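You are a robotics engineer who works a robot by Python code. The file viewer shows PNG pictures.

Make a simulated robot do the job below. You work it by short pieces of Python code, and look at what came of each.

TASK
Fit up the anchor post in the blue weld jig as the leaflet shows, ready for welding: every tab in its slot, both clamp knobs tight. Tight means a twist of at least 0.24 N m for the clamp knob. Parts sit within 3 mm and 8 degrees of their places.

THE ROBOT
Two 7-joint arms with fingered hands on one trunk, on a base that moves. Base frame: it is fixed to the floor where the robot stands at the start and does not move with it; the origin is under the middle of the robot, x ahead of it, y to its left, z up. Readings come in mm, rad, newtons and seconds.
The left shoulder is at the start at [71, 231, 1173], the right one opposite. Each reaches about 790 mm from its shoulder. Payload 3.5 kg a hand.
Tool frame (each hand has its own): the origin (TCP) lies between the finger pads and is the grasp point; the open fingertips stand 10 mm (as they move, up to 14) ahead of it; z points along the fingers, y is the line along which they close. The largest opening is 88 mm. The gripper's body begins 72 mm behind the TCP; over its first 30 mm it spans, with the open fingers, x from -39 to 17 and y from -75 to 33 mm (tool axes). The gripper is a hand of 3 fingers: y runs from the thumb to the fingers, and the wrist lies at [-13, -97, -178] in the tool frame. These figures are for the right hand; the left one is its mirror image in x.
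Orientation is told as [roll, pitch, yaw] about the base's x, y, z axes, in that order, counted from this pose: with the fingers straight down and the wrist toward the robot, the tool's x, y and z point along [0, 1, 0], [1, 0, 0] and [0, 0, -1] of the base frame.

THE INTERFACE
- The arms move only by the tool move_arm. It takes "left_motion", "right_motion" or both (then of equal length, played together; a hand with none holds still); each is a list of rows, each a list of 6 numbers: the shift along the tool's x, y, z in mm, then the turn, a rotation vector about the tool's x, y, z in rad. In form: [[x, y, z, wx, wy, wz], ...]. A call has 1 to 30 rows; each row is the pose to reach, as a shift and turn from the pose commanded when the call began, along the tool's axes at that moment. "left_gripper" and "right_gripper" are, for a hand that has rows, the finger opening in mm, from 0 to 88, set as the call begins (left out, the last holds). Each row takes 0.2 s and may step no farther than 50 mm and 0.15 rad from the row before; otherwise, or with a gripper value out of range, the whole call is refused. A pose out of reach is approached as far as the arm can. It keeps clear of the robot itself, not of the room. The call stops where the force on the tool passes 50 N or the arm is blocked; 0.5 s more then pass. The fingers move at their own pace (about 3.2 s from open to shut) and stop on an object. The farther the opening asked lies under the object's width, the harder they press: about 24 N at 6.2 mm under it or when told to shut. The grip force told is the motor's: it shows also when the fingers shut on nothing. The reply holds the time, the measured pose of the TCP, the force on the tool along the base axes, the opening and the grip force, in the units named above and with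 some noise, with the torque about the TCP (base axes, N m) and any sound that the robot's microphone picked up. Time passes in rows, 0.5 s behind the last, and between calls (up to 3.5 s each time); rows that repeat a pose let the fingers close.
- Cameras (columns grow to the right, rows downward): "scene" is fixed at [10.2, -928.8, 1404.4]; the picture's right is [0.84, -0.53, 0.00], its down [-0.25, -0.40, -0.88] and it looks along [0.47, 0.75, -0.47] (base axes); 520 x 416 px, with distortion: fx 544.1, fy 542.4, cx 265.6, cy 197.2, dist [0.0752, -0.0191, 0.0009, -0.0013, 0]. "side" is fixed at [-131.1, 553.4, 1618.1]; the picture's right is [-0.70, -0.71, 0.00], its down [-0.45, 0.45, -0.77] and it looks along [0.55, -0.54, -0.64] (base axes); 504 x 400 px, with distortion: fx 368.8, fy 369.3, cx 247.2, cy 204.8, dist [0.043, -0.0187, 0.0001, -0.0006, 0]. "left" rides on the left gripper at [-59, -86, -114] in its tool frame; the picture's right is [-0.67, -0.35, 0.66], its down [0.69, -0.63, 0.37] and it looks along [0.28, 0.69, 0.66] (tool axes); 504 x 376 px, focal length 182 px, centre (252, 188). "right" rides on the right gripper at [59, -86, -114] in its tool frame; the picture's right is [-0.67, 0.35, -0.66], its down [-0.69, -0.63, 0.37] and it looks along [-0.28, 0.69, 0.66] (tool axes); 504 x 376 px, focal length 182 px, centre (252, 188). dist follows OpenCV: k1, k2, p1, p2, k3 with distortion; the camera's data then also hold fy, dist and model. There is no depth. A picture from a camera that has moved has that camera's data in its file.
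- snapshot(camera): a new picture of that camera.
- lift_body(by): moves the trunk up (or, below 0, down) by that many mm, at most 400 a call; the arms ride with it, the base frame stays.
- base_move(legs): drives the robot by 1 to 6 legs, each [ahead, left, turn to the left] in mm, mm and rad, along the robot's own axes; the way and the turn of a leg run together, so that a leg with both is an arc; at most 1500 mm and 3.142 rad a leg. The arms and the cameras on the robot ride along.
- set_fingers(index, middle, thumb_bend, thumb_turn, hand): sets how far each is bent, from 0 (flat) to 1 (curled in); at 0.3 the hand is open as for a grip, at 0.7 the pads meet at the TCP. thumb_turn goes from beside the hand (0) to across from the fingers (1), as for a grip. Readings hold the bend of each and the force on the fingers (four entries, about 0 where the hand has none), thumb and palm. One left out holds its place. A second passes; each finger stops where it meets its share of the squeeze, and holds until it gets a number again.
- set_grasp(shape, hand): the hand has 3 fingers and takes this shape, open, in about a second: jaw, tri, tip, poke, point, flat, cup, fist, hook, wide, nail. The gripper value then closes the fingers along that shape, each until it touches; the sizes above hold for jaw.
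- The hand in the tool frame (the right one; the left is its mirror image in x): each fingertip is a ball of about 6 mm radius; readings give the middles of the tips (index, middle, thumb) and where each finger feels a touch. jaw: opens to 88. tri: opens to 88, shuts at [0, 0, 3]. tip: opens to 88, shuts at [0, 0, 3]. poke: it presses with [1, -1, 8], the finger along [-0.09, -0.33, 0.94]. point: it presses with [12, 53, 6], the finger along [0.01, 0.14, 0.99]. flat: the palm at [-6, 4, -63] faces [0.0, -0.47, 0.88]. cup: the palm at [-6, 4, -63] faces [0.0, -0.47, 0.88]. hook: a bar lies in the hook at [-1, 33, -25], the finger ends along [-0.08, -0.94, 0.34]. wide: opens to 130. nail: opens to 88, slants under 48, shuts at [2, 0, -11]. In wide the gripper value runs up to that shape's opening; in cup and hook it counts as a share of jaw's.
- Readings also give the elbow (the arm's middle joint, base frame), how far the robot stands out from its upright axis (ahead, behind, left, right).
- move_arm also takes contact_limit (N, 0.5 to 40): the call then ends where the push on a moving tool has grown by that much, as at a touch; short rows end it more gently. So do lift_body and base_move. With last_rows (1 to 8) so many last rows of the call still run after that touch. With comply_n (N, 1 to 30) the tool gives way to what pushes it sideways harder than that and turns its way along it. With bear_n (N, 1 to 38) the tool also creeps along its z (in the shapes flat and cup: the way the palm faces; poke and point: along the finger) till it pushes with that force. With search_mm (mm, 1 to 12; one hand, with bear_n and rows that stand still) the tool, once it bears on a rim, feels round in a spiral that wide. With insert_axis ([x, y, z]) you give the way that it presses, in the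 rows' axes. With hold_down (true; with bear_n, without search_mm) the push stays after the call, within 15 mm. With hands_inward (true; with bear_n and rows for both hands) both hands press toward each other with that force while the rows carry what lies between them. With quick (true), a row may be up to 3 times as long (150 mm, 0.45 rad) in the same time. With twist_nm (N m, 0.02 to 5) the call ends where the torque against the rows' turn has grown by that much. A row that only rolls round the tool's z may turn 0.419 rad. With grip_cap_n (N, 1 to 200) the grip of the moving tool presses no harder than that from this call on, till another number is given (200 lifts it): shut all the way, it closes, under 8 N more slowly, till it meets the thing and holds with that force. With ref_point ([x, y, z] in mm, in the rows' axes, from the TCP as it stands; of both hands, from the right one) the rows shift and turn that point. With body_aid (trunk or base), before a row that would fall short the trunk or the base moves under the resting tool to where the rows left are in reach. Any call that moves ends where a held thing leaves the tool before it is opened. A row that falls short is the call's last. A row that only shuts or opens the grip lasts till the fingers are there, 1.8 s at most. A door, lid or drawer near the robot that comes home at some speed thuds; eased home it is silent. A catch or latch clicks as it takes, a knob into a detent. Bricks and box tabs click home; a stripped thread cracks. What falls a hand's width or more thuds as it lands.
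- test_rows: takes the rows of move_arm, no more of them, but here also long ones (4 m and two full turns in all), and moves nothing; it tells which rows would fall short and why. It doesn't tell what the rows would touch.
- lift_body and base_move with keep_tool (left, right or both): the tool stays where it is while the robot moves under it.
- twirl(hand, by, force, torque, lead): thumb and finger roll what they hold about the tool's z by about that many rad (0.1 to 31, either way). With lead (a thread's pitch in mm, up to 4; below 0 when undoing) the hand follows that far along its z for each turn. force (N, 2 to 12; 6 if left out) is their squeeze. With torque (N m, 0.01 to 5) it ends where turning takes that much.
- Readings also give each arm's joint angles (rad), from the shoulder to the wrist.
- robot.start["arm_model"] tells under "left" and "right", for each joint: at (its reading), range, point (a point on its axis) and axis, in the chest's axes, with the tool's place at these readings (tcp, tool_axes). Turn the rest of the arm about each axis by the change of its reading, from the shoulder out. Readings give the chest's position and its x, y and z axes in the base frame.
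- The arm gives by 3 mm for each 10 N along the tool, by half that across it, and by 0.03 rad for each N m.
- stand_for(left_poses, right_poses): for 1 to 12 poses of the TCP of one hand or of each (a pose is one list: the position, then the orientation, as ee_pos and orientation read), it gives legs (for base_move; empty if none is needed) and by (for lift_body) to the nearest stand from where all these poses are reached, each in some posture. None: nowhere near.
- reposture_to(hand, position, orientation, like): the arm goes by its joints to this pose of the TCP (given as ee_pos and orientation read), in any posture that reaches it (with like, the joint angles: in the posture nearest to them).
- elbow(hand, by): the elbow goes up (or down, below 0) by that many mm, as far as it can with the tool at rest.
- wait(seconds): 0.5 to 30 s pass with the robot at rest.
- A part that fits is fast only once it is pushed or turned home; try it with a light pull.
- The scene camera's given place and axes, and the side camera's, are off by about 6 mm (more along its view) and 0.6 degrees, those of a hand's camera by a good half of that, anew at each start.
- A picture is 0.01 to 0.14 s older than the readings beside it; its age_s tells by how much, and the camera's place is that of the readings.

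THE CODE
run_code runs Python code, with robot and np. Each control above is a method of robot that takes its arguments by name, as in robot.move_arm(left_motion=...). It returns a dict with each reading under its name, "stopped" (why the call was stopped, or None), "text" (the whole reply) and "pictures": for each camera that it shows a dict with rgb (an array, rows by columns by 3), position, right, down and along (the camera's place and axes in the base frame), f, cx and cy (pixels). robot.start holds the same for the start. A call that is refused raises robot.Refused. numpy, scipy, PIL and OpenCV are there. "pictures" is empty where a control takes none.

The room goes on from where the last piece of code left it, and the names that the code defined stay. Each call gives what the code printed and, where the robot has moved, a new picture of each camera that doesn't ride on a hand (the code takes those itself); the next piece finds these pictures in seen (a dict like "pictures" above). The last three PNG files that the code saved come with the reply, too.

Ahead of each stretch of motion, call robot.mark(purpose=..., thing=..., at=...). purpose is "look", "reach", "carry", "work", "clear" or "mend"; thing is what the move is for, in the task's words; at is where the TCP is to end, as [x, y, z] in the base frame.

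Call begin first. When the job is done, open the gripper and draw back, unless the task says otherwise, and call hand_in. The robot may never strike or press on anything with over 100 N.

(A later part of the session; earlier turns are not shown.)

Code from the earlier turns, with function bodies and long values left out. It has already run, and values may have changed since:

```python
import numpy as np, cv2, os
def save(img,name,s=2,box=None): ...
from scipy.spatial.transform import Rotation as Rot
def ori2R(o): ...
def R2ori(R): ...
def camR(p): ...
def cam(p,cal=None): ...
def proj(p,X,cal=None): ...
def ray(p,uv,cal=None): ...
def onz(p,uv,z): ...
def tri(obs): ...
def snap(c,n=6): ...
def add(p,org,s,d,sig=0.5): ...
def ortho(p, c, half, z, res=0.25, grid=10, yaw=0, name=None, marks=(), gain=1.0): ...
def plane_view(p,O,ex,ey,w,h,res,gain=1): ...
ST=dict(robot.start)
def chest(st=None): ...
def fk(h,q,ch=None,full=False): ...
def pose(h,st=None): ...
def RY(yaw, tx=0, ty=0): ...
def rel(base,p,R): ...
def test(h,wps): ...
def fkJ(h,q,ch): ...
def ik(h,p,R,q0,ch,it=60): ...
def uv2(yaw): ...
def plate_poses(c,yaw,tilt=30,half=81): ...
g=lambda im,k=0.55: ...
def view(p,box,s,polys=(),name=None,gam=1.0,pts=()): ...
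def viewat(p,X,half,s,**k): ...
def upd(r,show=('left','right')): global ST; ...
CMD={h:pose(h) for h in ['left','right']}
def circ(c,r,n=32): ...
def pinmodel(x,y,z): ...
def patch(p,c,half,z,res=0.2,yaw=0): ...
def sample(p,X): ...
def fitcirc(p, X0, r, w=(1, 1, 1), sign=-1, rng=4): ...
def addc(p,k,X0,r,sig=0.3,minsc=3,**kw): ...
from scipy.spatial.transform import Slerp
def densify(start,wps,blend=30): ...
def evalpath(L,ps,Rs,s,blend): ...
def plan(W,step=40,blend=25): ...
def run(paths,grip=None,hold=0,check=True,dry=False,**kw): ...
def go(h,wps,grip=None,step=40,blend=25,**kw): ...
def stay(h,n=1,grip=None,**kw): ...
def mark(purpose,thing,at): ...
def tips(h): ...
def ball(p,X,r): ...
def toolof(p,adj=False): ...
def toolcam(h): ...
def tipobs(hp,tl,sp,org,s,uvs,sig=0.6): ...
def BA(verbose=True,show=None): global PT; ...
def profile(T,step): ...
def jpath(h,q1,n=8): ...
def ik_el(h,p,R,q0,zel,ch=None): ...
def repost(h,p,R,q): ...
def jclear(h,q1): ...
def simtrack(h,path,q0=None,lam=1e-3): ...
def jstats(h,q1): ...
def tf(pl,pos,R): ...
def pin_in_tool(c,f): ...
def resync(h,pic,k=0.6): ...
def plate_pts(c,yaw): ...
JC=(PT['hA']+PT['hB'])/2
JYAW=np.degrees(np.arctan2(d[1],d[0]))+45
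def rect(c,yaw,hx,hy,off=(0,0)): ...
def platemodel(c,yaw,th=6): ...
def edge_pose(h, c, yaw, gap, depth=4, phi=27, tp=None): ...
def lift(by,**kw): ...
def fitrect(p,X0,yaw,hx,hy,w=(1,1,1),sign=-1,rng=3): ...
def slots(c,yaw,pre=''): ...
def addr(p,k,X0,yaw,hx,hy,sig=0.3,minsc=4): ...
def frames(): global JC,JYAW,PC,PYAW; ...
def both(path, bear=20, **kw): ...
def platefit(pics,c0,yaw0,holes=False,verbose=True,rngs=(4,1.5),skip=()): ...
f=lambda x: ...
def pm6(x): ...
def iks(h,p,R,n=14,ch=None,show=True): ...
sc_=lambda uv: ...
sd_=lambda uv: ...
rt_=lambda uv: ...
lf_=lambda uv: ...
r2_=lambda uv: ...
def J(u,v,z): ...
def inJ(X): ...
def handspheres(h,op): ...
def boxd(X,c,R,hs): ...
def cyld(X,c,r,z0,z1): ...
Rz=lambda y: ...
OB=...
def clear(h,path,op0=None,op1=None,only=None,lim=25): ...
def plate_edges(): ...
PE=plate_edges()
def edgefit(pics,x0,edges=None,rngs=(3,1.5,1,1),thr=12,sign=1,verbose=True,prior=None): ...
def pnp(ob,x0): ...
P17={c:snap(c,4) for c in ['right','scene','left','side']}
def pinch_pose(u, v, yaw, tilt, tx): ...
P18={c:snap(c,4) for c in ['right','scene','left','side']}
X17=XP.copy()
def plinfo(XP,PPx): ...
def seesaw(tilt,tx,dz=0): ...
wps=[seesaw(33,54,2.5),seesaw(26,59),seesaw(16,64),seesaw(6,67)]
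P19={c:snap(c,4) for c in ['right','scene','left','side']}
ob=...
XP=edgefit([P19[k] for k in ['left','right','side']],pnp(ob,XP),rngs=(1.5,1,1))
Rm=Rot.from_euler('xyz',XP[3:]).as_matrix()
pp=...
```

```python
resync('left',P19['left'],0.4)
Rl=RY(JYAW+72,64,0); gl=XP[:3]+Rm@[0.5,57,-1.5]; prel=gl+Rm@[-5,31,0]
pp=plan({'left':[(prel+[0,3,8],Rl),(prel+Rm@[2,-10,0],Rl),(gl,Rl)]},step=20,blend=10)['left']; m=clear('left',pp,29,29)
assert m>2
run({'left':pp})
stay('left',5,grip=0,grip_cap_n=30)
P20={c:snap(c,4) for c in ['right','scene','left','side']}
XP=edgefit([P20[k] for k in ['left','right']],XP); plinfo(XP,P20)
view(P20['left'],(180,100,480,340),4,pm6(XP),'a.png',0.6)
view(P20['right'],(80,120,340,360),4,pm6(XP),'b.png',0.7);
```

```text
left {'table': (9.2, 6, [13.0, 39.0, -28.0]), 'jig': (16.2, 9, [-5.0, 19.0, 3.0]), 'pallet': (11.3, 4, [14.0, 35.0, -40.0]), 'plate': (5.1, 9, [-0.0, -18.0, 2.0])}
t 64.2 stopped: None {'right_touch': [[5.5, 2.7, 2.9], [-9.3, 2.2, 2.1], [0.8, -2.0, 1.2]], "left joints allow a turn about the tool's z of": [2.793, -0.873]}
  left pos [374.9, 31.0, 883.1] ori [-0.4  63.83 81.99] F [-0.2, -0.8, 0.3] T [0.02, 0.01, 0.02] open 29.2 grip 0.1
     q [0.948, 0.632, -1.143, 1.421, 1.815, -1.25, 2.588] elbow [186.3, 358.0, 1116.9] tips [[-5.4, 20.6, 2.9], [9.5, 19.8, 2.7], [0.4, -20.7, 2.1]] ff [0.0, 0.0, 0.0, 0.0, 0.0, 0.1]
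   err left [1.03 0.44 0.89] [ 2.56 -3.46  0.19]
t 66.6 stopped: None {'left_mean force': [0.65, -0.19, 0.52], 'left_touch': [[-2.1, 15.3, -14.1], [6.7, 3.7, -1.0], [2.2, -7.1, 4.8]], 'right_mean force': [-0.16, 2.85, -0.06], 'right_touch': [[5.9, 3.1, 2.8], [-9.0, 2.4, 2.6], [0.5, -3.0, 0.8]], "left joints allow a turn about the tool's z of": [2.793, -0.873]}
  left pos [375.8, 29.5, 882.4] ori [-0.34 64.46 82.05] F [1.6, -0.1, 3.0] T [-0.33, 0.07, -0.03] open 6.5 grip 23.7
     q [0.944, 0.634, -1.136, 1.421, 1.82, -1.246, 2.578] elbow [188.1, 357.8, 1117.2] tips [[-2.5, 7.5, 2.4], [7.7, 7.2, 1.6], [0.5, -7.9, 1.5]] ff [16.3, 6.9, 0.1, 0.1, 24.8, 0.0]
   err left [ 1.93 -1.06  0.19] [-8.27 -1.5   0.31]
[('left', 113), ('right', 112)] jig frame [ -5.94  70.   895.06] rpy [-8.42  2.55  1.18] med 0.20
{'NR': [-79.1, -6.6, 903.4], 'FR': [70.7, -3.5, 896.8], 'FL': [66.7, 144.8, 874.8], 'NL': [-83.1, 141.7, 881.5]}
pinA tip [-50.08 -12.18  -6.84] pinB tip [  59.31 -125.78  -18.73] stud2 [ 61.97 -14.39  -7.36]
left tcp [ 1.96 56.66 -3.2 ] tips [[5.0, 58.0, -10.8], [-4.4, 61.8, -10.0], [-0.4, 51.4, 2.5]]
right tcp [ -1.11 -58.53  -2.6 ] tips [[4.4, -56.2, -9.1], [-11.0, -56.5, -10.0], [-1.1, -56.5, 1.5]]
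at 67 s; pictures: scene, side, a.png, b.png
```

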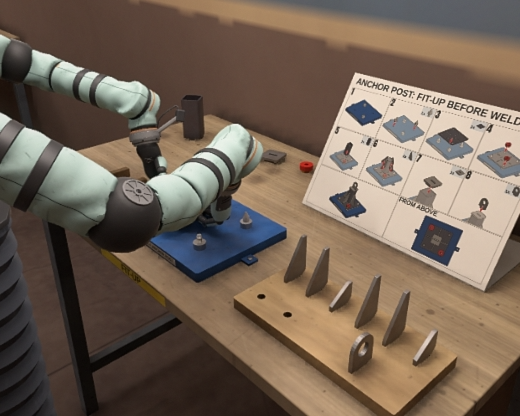

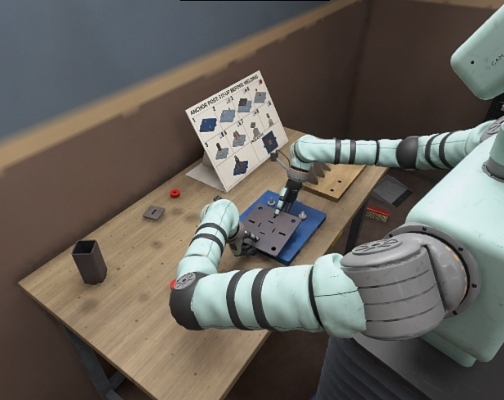

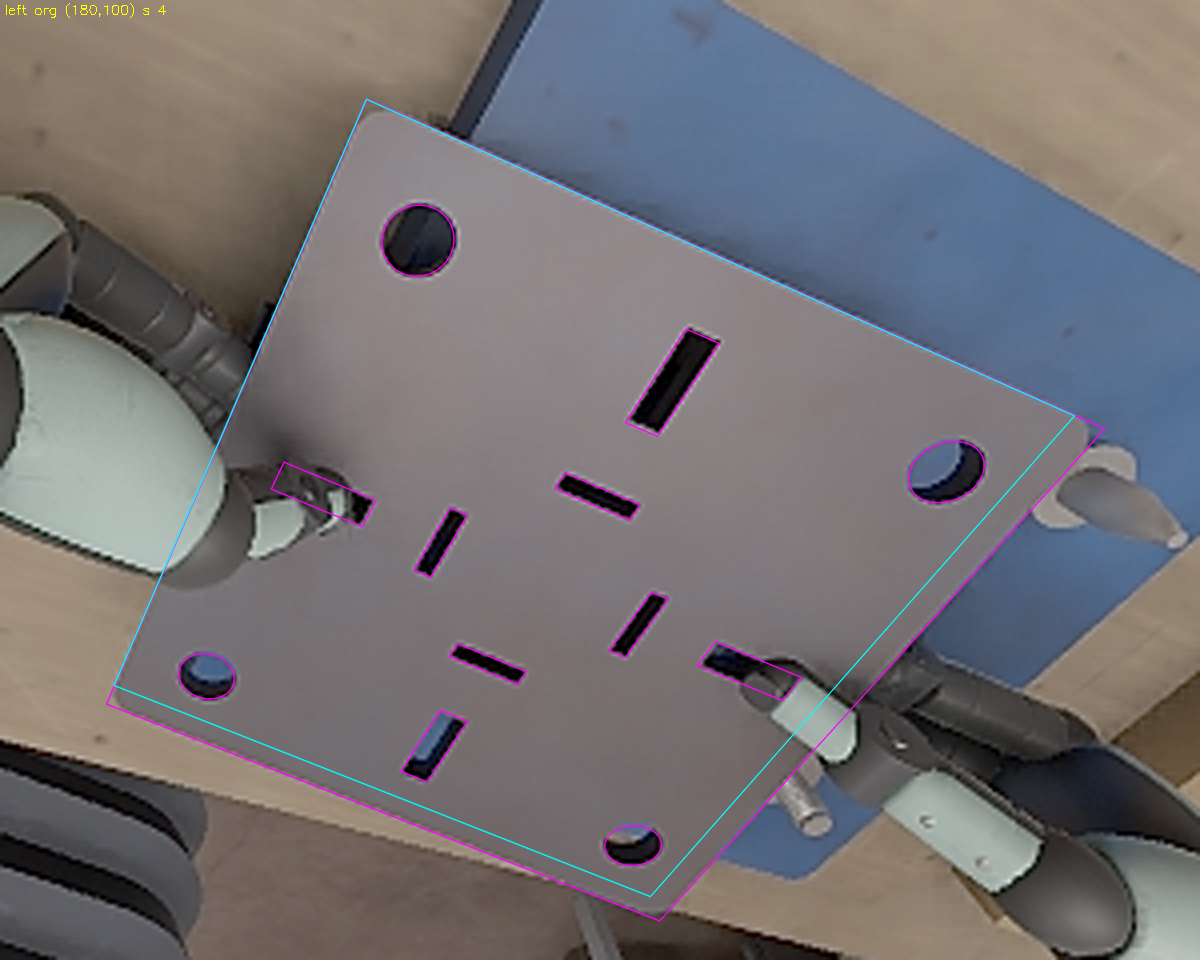

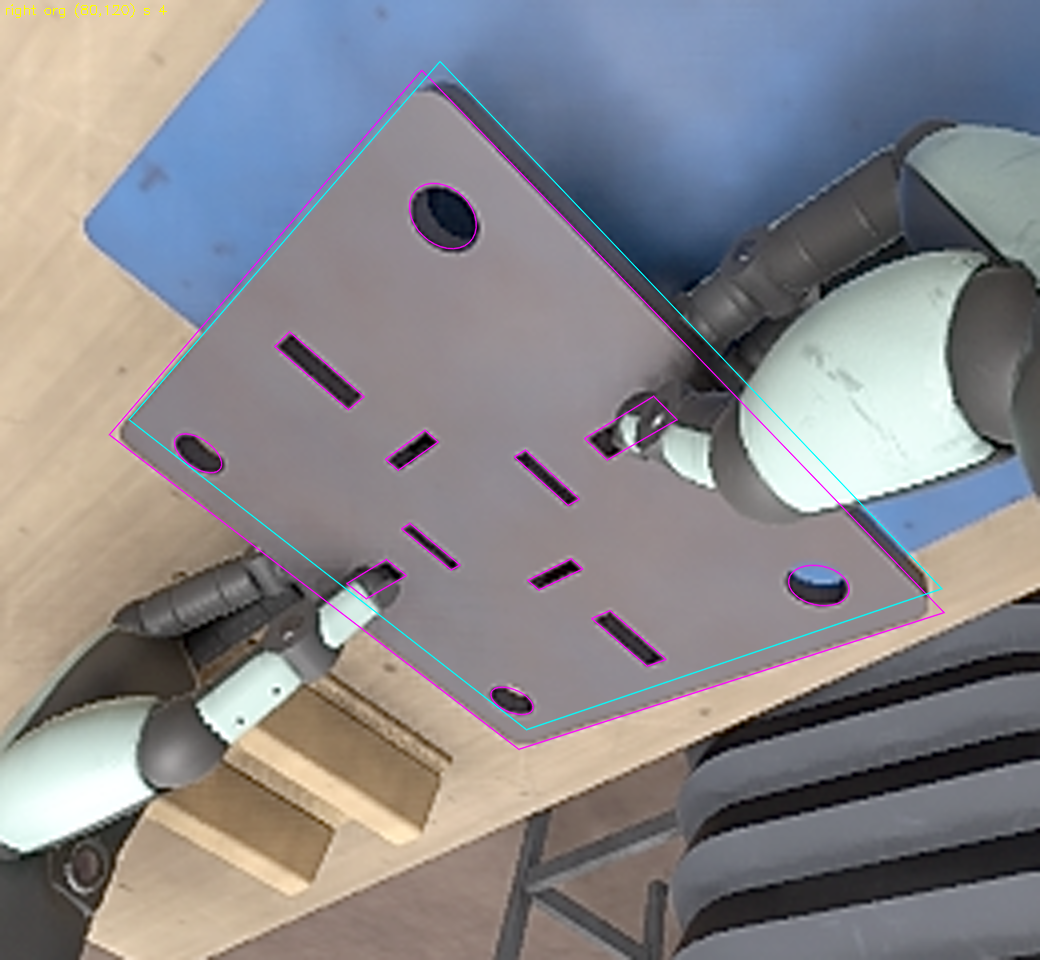

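```python
def carry2(X0,wps,step=6,blend=8,roll=None,**kw):
    # wps: plate poses (top middle, R); hands ride with it; roll: extra turn about each tool's x in deg
    Rm0=Rot.from_euler('xyz',X0[3:]).as_matrix()
    Lp,ps,Rs=densify((X0[:3],Rm0),wps); s=profile(Lp[-1],step); pts=evalpath(Lp,ps,Rs,s,blend)
    PPs={h:[] for h in CMD}
    for (p,R),si in zip(pts,s):
        D=R@Rm0.T; fr=min(1,si/Lp[-1]/0.7)
        for h in CMD:
            a=(roll or {}).get(h,0)*fr; inw=R@[0,-1 if h=='left' else 1,0]
            PPs[h].append((p+D@(CMD[h][0]-X0[:3])-0.08*a*inw,D@CMD[h][1]@Rot.from_euler('x',a,degrees=True).as_matrix()))
    return PPs
OB.pop('plate',None)
PPs=carry2(XP,[(J(-5,68,908),Rz(JYAW+1)),(J(0,0,908),Rz(JYAW))],roll={'right':-16})
for h in PPs: clear(h,PPs[h],5,5)
print(len(PPs['left']))
mark('carry','base plate',J(0,-58,876))
run(PPs,hold=1)
P21={c:snap(c,4) for c in ['right','scene','left','side']}
x0=np.r_[J(0,0,907),0,0,np.radians(JYAW)]
for ks in (['left'],['right'],['left','right']): XP=edgefit([P21[k] for k in ks],x0,rngs=(4,3,2,1,1))
plinfo(XP,P21)
jm=[(rect(JC,JYAW,110,110),1)]
view(P21['left'],(180,60,500,340),3.5,pm6(XP)+jm,'a.png',0.6)
view(P21['right'],(40,60,360,340),3.5,pm6(XP)+jm,'b.png',0.7)
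view(P21['scene'],(120,140,300,290),6,pm6(XP)+jm,'c.png',0.7);
```

```text
left {'table': (16.6, 0, [13.0, 33.0, -25.0]), 'jig': (16.9, 0, [-5.0, 6.0, 3.0])}
right {'jig': (11.0, 0, [-13.0, 33.0, -25.0]), 'st1': (24.1, 12, [-13.0, 33.0, -25.0])}
22
t 71.5 stopped: None {'left_touch': [[-6.3, 2.2, 1.2], [12.3, 6.1, 2.2], [-0.2, -3.8, 2.9]], 'right_touch': [[6.3, 10.0, -11.7], [-10.0, 4.1, 2.8], [-1.7, -3.9, 3.2]], "left joints allow a turn about the tool's z of": [2.967, -0.698], "right joints allow a turn about the tool's z of": [0.873, -2.618]}
  left pos [396.0, -37.5, 902.9] ori [ 0.29 55.29 81.36] F [0.4, 0.2, -5.6] T [-0.26, -0.11, -0.07] open 5.4 grip 24.3
     q [1.15, 0.424, -1.23, 1.253, 1.812, -1.381, 2.777] elbow [228.1, 279.7, 1143.4] tips [[-6.0, 6.2, 1.7], [11.3, 9.4, 3.2], [0.5, -5.6, 0.2]] ff [11.1, 16.1, 0.1, 0.0, 30.8, 0.1]
  right pos [412.3, -152.1, 903.7] ori [  4.98  60.45 -74.94] F [-1.1, 0.0, -2.9] T [0.4, 0.17, 0.1] open 0.3 grip 24.1
     q [0.794, 0.733, -0.771, 1.347, 1.871, -1.599, 2.379] elbow [155.3, -397.6, 1105.5] tips [[6.2, 5.0, 3.1], [-10.2, 8.0, 4.2], [-1.8, -3.6, 1.0]] ff [22.7, 7.4, 0.1, 0.1, 46.7, 0.0]
   err left [ 2.21 -1.82 -0.86] [-1.88 -3.46  2.19]
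   err right [-1.35 -1.67 -0.31] [19.1   6.9  -0.13]
[('left', 38)] jig frame [ -4.89   0.39 903.94] rpy [ 0.2   0.42 -1.3 ] med 0.30
[('right', 50)] jig frame [ -3.53   4.14 899.37] rpy [ 0.45 -2.85 -1.15] med 0.37
[('left', 38), ('right', 46)] jig frame [ -1.11  -0.   904.53] rpy [-0.47 -4.45 -1.93] med 0.33
{'NR': [-78.0, -72.5, 893.3], 'FR': [71.5, -77.5, 905.0], 'FL': [76.7, 72.4, 903.8], 'NL': [-72.8, 77.4, 892.1]}
pinA tip [-57.44  54.1   -7.34] pinB tip [ 57.76 -53.82 -17.21] stud2 [ 53.71  58.04 -21.16]
left tcp [-1.02 56.09 -2.02] tips [[4.8, 56.4, -8.6], [-11.7, 62.2, -10.7], [-2.1, 53.0, 2.5]]
right tcp [ -0.37 -59.57  -1.43] tips [[5.6, -59.0, -7.5], [-10.8, -60.2, -10.1], [-2.2, -57.0, 1.3]]
at 72 s; pictures: scene, side, a.png, b.png, c.png
```

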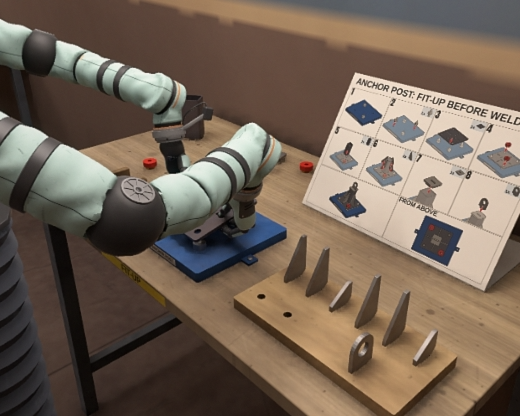

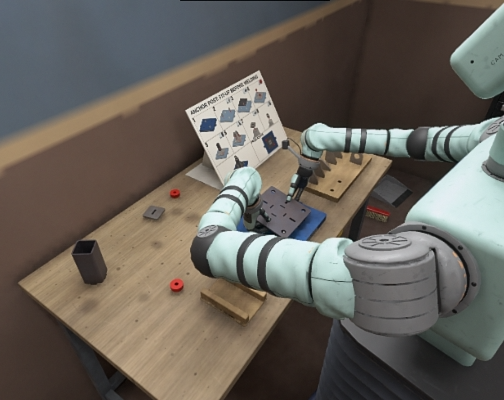

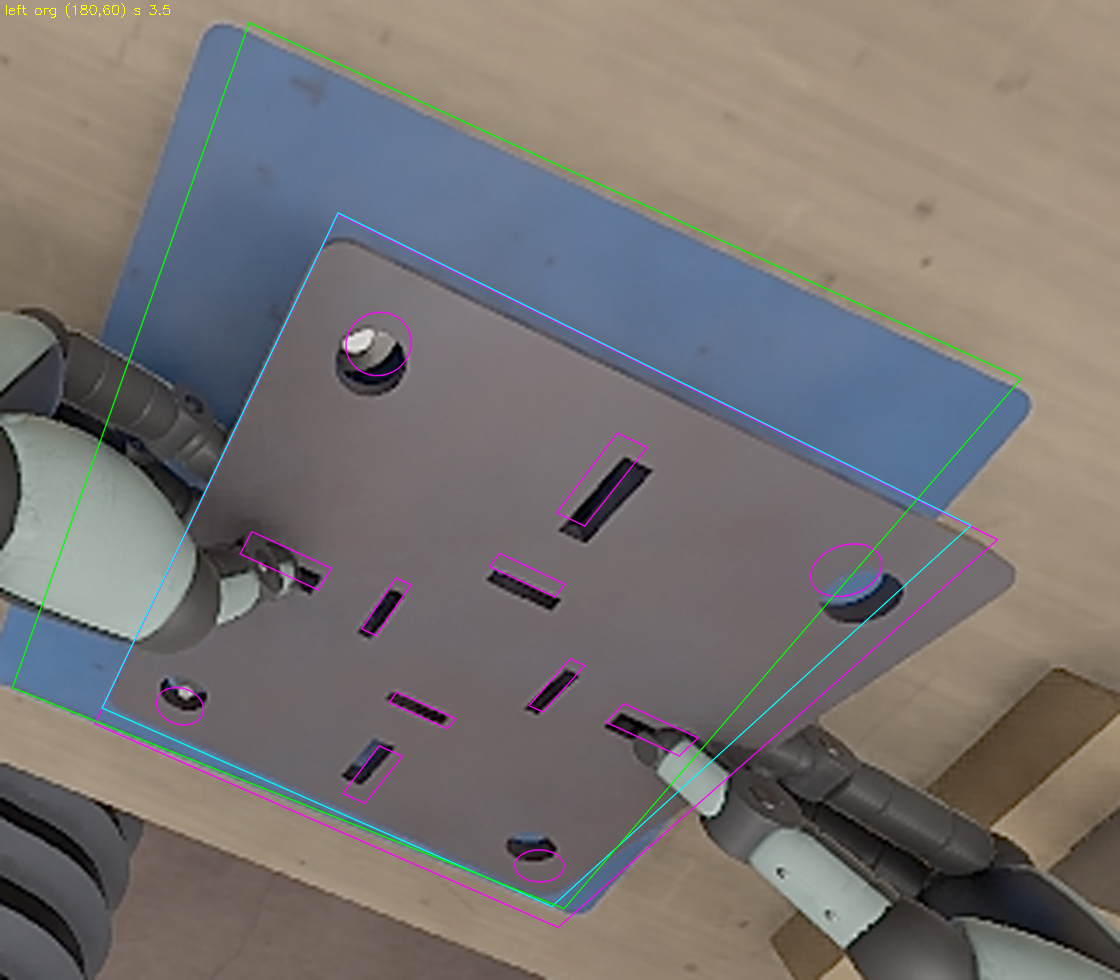

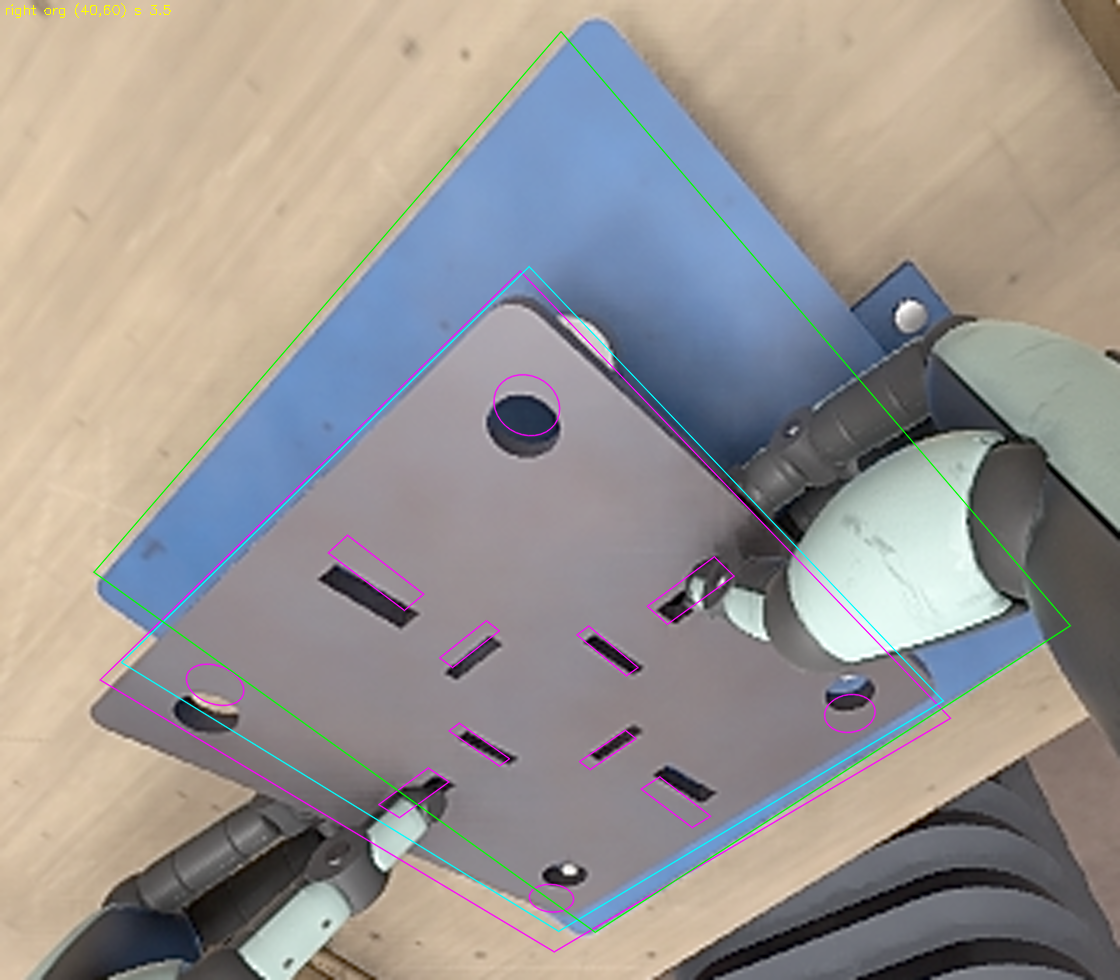

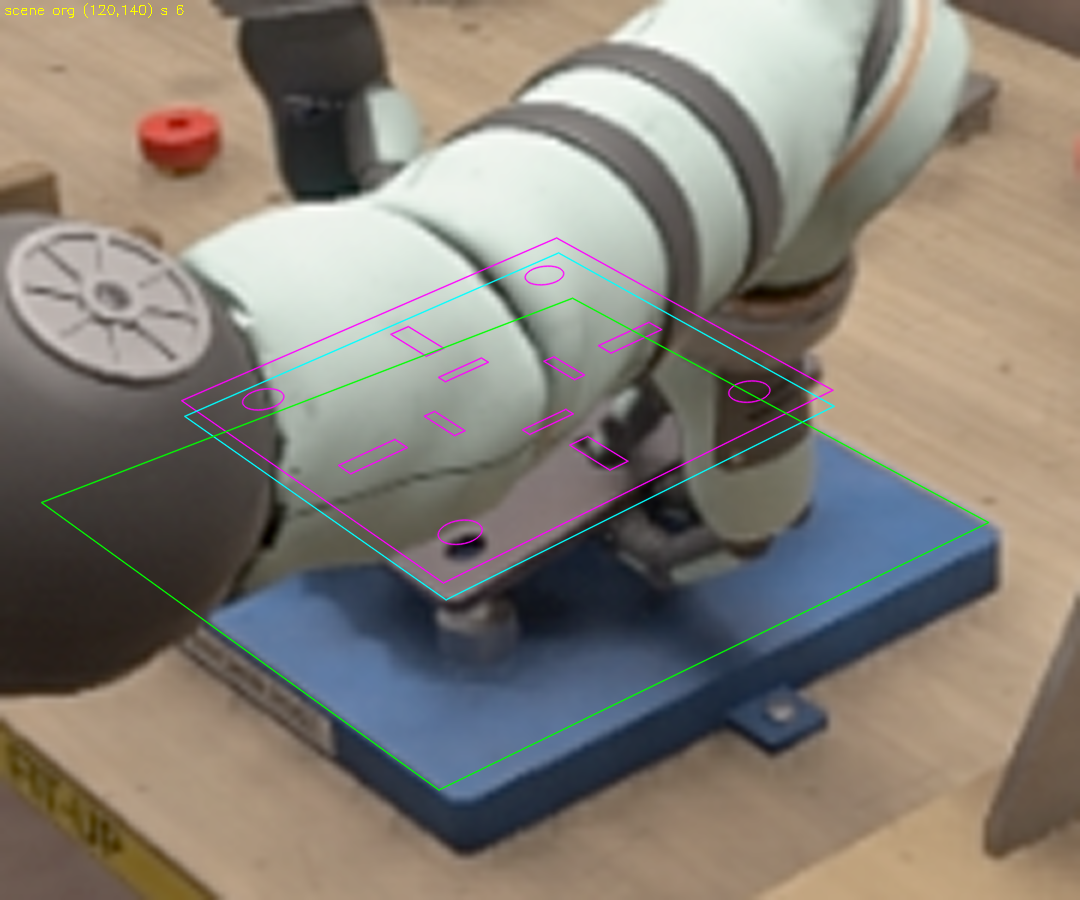

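```python
ob=[(P21['left'],k,np.array([180,60])+np.array(v)/3.5) for k,v in dict(hFR=(860,595),hNR=(532,848),hFL=(371,360),hNL=(184,694)).items()]
ob+=[(P21['right'],k,np.array([40,60])+np.array(v)/3.5) for k,v in dict(hFR=(524,426),hNR=(850,692),hFL=(206,712),hNL=(564,874)).items()]
x0=pnp(ob,XP)
for ks in (['left'],['right'],['side'],['left','right','side']): XP=edgefit([P21[k] for k in ks],x0,rngs=(2,1,1))
plinfo(XP,P21)
Rm=Rot.from_euler('xyz',XP[3:]).as_matrix(); print('stud1',(PT['s1']-XP[:3])@Rm)
X,res=tri([(P21['left'],np.array([180,60])+np.array((185,692))/3.5),(P21['right'],np.array([40,60])+np.array((568,869))/3.5)]); print('pin tip',inJ(X),(X-XP[:3])@Rm,res)
print(proj(P21['right'],PT['earR']),np.array([40,60])+np.array((910,316))/3.5)
```

```text
[('left', 111)] jig frame [ -3.3    0.28 904.71] rpy [ -0.74 -11.64  -1.45] med 0.11
[('right', 109)] jig frame [ -3.3   -0.19 904.14] rpy [ -0.78 -11.81  -1.28] med 0.19
[('side', 105)] jig frame [ -2.21   1.78 907.22] rpy [ -0.62 -12.47  -0.83] med 0.19
[('left', 110), ('right', 110), ('side', 92)] jig frame [ -3.38  -0.11 904.17] rpy [ -0.85 -11.77  -1.33] med 0.20
{'NR': [-77.5, -73.5, 884.1], 'FR': [69.3, -76.9, 914.7], 'FL': [73.2, 73.0, 912.5], 'NL': [-73.6, 76.4, 881.9]}
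pinA tip [-55.11  54.8    0.17] pinB tip [ 56.88 -54.06 -24.79] stud2 [ 53.4   57.85 -27.68]
left tcp [ 1.54 56.26 -1.74] tips [[6.5, 56.5, -9.0], [-10.1, 62.5, -8.9], [1.0, 53.2, 2.9]]
right tcp [  1.18 -59.4   -1.76] tips [[6.4, -58.9, -8.5], [-10.3, -59.9, -9.1], [-0.3, -56.9, 1.2]]
stud1 [-53.6  -56.96  -7.17]
pin tip [-57.7   57.07 889.8 ] [-57.39  55.93  -1.89] [ 0.21 -0.42  0.25  0.44]
[299.28 149.45] [300.   150.29]
at 72 s; pictures: none, as the robot has not moved
```

```python
def PR(roll,pitch,yaw): return Rot.from_euler('xyz',[roll,pitch,JYAW+yaw],degrees=True).as_matrix()
PPs=carry2(XP,[(J(-1.5,0,899),PR(0,-9,0)),(J(-0.8,0,891),PR(0,-5,0))],step=4,blend=3)
run(PPs,contact_limit=10)
P22={c:snap(c,4) for c in ['right','scene','left','side']}
def platesearch(pics,base,pitches=np.arange(-14,5,3.),zs=(0,)):
    best=None
    for pt in pitches:
      for dz in zs:
        x0=base.copy(); x0[4]=np.radians(pt); x0[2]+=dz
        x=edgefit(pics,x0,rngs=(4,2,1),verbose=False); Rm=Rot.from_euler('xyz',x[3:]).as_matrix()
        sc=sum(((sample(p,(PE[0]+PE[1])@Rm.T+x[:3])-sample(p,(PE[0]-PE[1])@Rm.T+x[:3])).mean(1)>10).mean() for p in pics)
        if best is None or sc>best[0]: best=(sc,x)
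    print('score',best[0]/len(pics)); return edgefit(pics,best[1],rngs=(1,1))
XP=platesearch([P22['left'],P22['right']],np.r_[J(-1,0,891),0,0,np.radians(JYAW)]); plinfo(XP,P22)
view(P22['left'],(180,60,500,340),3.5,pm6(XP),'a.png',0.6)
view(P22['right'],(40,60,360,340),3.5,pm6(XP),'b.png',0.7)
view(P22['scene'],(120,140,300,290),6,pm6(XP),'c.png',0.7);
```

```text
t 74.4 stopped: None {'left_touch': [[-2.9, 13.7, -14.5], [9.9, 6.0, -0.1], [0.1, -5.8, 3.5]], 'right_touch': [[7.0, 10.3, -11.3], [-9.7, 5.5, 2.5], [-1.0, -3.9, 2.6]], "left joints allow a turn about the tool's z of": [2.793, -0.524], "right joints allow a turn about the tool's z of": [0.524, -2.443]}
  left pos [396.1, -36.5, 890.5] ori [12.03 55.98 92.02] F [-1.4, -1.0, -4.2] T [-0.38, -0.13, -0.06] open 5.9 grip 24.2
     q [1.147, 0.367, -1.211, 1.1, 1.941, -1.449, 2.712] elbow [226.9, 268.1, 1137.8] tips [[-1.3, 7.4, 1.6], [8.4, 7.6, 2.2], [0.3, -5.7, 1.3]] ff [15.4, 12.9, 0.0, 0.1, 33.8, 0.0]
  right pos [416.5, -152.1, 889.0] ori [ -9.17  61.31 -85.94] F [-1.8, 0.9, -5.0] T [0.46, 0.18, 0.08] open 0.3 grip 23.8
     q [0.866, 0.654, -0.808, 1.136, 1.988, -1.709, 2.332] elbow [173.3, -369.3, 1108.2] tips [[6.2, 5.0, 3.1], [-10.2, 8.0, 4.2], [-0.8, -4.9, 1.2]] ff [23.6, 8.2, 0.0, 0.1, 45.9, 0.0]
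   err left [ 1.3  -1.2  -0.66] [-1.91 -6.41 -6.32]
   err right [-0.98 -2.58 -0.49] [18.8   9.17 -3.76]
score 0.86328125
[('left', 108), ('right', 116)] jig frame [  0.65   0.02 890.67] rpy [ 0.4  -3.6   0.05] med 0.20
{'NR': [-73.7, -75.0, 879.4], 'FR': [76.0, -74.9, 888.9], 'FL': [75.8, 75.1, 889.9], 'NL': [-73.9, 75.0, 880.5]}
pinA tip [-56.31  55.98   4.78] pinB tip [ 55.22 -55.99  -1.45] stud2 [55.1  55.85 -7.42]
left tcp [ 1.22 57.12 -1.24] tips [[2.1, 59.5, -8.5], [-7.2, 62.2, -7.3], [0.3, 53.1, 2.9]]
right tcp [  0.85 -59.79  -1.39] tips [[6.2, -59.3, -8.1], [-10.5, -60.3, -8.9], [0.5, -56.4, 2.4]]
at 74 s; pictures: scene, side, a.png, b.png, c.png
```

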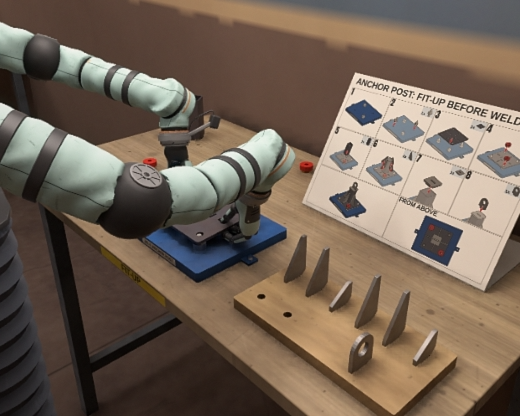

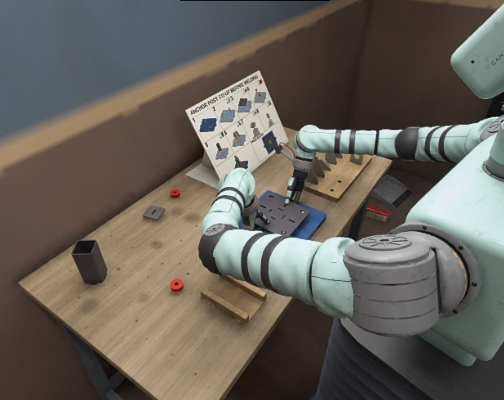

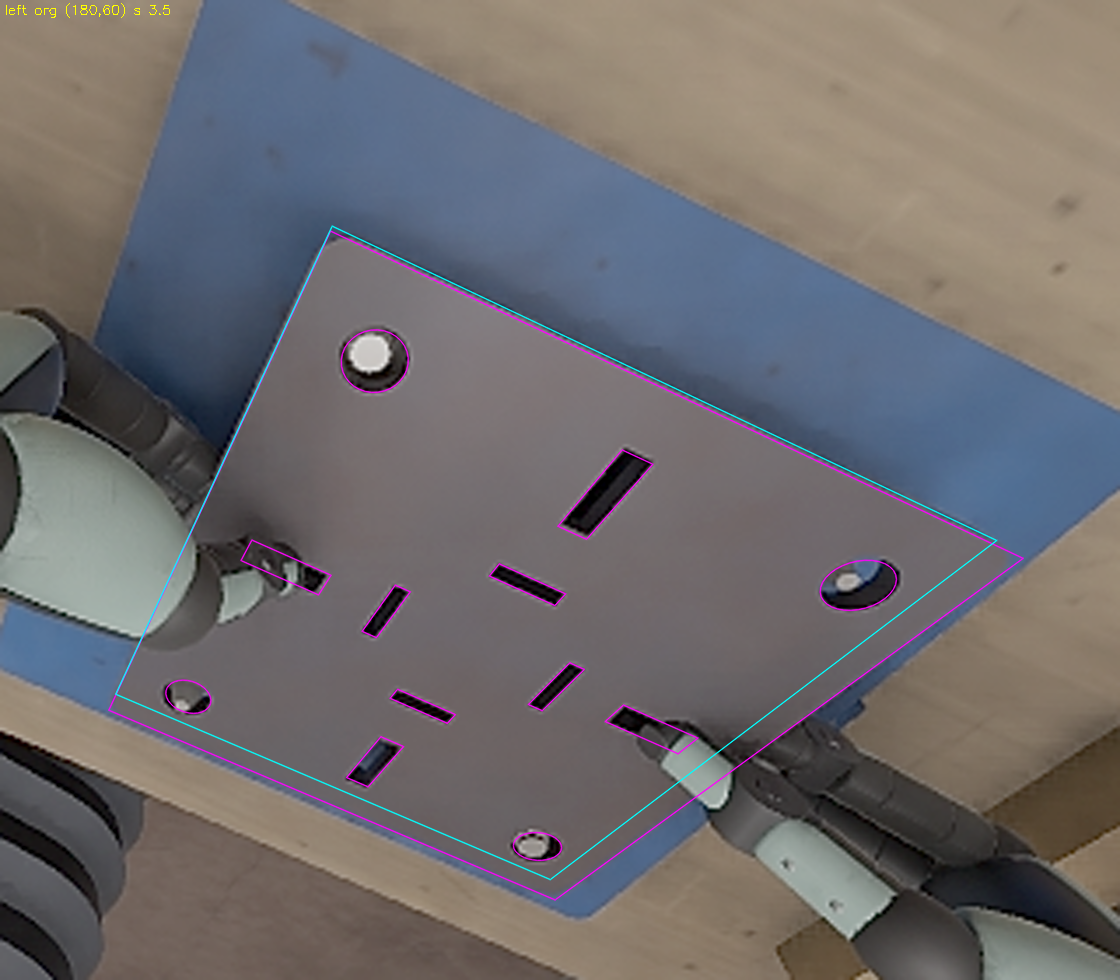

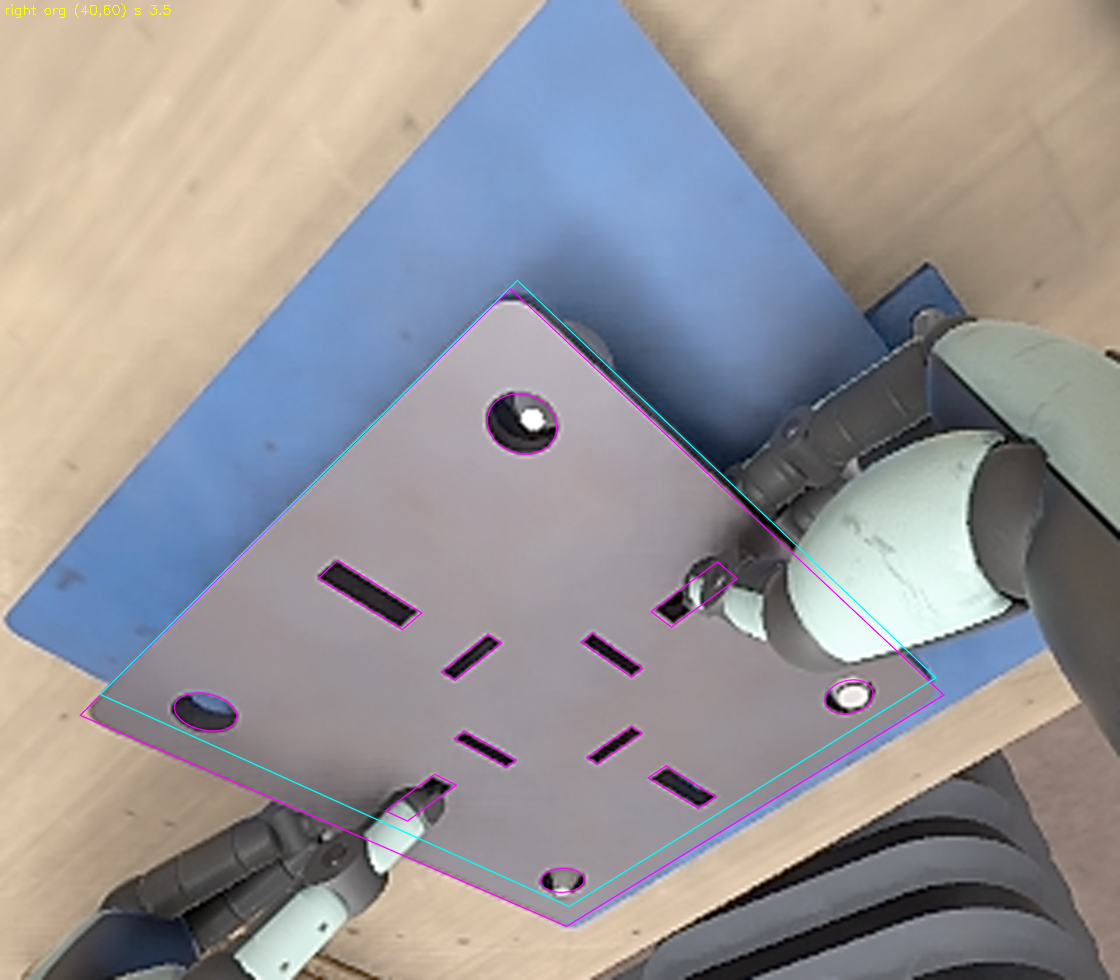

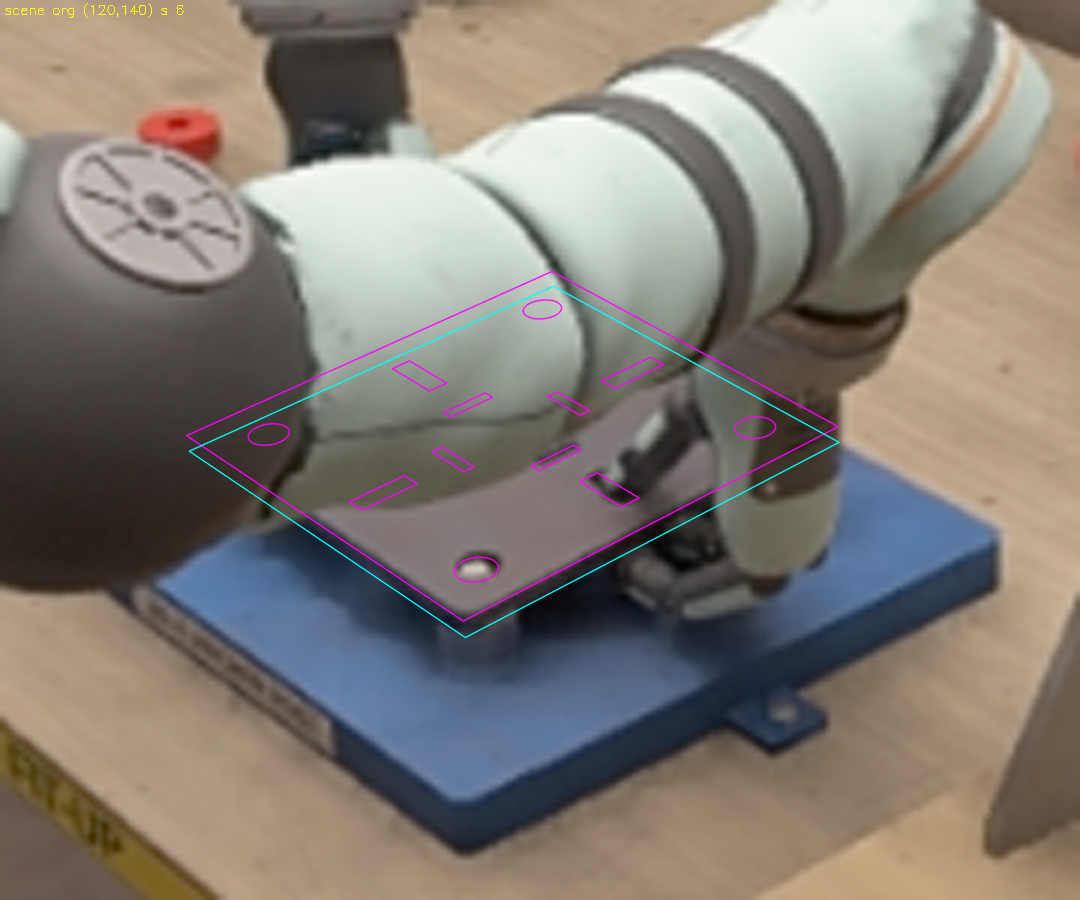

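```python
for h in CMD: resync(h,P22[h],0.5)
ops=[8,12,16,20,22,22,22,22,22,22,22,22]
PPs={}
for h,sg,yw in [('left',1,JYAW+76),('right',-1,JYAW-88)]:
    p0,R0_=CMD[h]; R1=RY(yw,42,0); sl=Slerp([0,1],Rot.from_matrix([R0_,R1])); j0=inJ(p0); pp=[]
    for i,(fr,out) in enumerate(zip([.1,.25,.42,.6,.78,.92,1,1,1,1,1,1],[0,0,0,0,0,0,1,4,9,15,20,22])):
        R=sl(fr).as_matrix(); S_=handspheres(h,ops[i]); low=((S_[:,:3]@R.T)[:,2]-S_[:,3]).min()
        z=max(860.3+1.2-low,j0[2]-1.5*(i+1))
        pp.append((J(j0[0],j0[1]+(sg*56.5-j0[1])*fr+sg*out,z),R))
    PPs[h]=pp; print(h,[inJ(p).round(1).tolist() for p,R in pp])
mark('clear','base plate',PPs['right'][-1][0])
run(PPs,{'left':22,'right':22})
P23={c:snap(c,4) for c in ['right','scene','left','side']}
XP=platesearch([P23['left'],P23['right']],np.r_[J(0,0,879),0,0,np.radians(JYAW)],pitches=(-3,0,3),zs=(0,4)); plinfo(XP,P23)
view(P23['left'],(180,60,500,340),3.5,pm6(XP),'a.png',0.6)
view(P23['right'],(20,60,340,340),3.5,pm6(XP),'b.png',0.7)
view(P23['scene'],(120,140,300,290),6,pm6(XP),'c.png',0.7);
```

```text
left [[1.8, 58.0, 889.1], [1.8, 57.8, 887.6], [1.8, 57.5, 886.1], [1.8, 57.2, 884.6], [1.8, 56.9, 883.1], [1.8, 56.6, 881.6], [1.8, 57.5, 880.1], [1.8, 60.5, 879.7], [1.8, 65.5, 879.7], [1.8, 71.5, 879.7], [1.8, 76.5, 879.7], [1.8, 78.5, 879.7]]
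right [[2.6, -58.3, 887.7], [2.6, -58.0, 886.2], [2.6, -57.7, 884.7], [2.6, -57.3, 883.2], [2.6, -56.9, 881.7], [2.6, -56.7, 880.2], [2.6, -57.5, 879.7], [2.6, -60.5, 879.7], [2.6, -65.5, 879.7], [2.6, -71.5, 879.7], [2.6, -76.5, 879.7], [2.6, -78.5, 879.7]]
t 77.3 stopped: None {'left_touch': [None, [9.5, 32.6, -0.4], None], 'right_touch': [None, [-9.8, 32.9, -0.2], None], "left joints allow a turn about the tool's z of": [3.491, -0.524], "right joints allow a turn about the tool's z of": [0.873, -2.618]}
  left pos [393.4, -15.3, 881.3] ori [ 0.52 41.94 87.03] F [-0.2, -1.1, 2.5] T [0.05, 0.04, 0.0] open 22.8 grip 0.0
     q [1.299, 0.407, -1.492, 1.253, 1.826, -1.381, 3.019] elbow [242.3, 266.3, 1178.1] tips [[-5.2, 16.8, 2.7], [8.6, 16.1, 3.0], [0.9, -18.2, 1.8]] ff [0.0, 2.5, 0.0, 0.1, 0.0, 0.1]
  right pos [422.1, -170.1, 880.5] ori [  0.63  41.65 -77.52] F [-0.2, 1.3, 5.7] T [-0.15, 0.0, 0.02] open 22.4 grip 0.1
     q [0.902, 0.696, -0.925, 1.321, 1.691, -1.724, 2.564] elbow [176.0, -375.9, 1121.7] tips [[6.6, 16.4, 2.6], [-10.4, 16.2, 2.8], [0.2, -18.6, 1.7]] ff [0.0, 5.6, 0.0, 0.1, 0.0, 0.0]
   err left [1.88 0.92 1.58] [1.42 6.62 6.08]
   err right [1.66 0.43 0.78] [-4.14 -9.3  -4.9 ]
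score 0.625
[('left', 60), ('right', 108)] jig frame [ -0.13  -1.61 877.64] rpy [-0.49  0.02  0.03] med 0.20
{'NR': [-75.1, -76.7, 872.3], 'FR': [74.9, -76.6, 872.3], 'FL': [74.8, 73.4, 871.0], 'NL': [-75.2, 73.3, 871.0]}
pinA tip [-55.76  57.44  15.13] pinB tip [ 56.01 -54.46  14.21] stud2 [56.2  57.46 10.  ]
left tcp [ 3.37 80.2   5.07] tips [[10.9, 89.5, -8.1], [-2.7, 92.0, -7.8], [-0.9, 66.0, 15.8]]
right tcp [  2.1  -76.96   3.55] tips [[9.1, -87.2, -9.3], [-7.9, -87.4, -9.5], [1.8, -62.0, 14.8]]
at 77 s; pictures: scene, side, a.png, b.png, c.png
```

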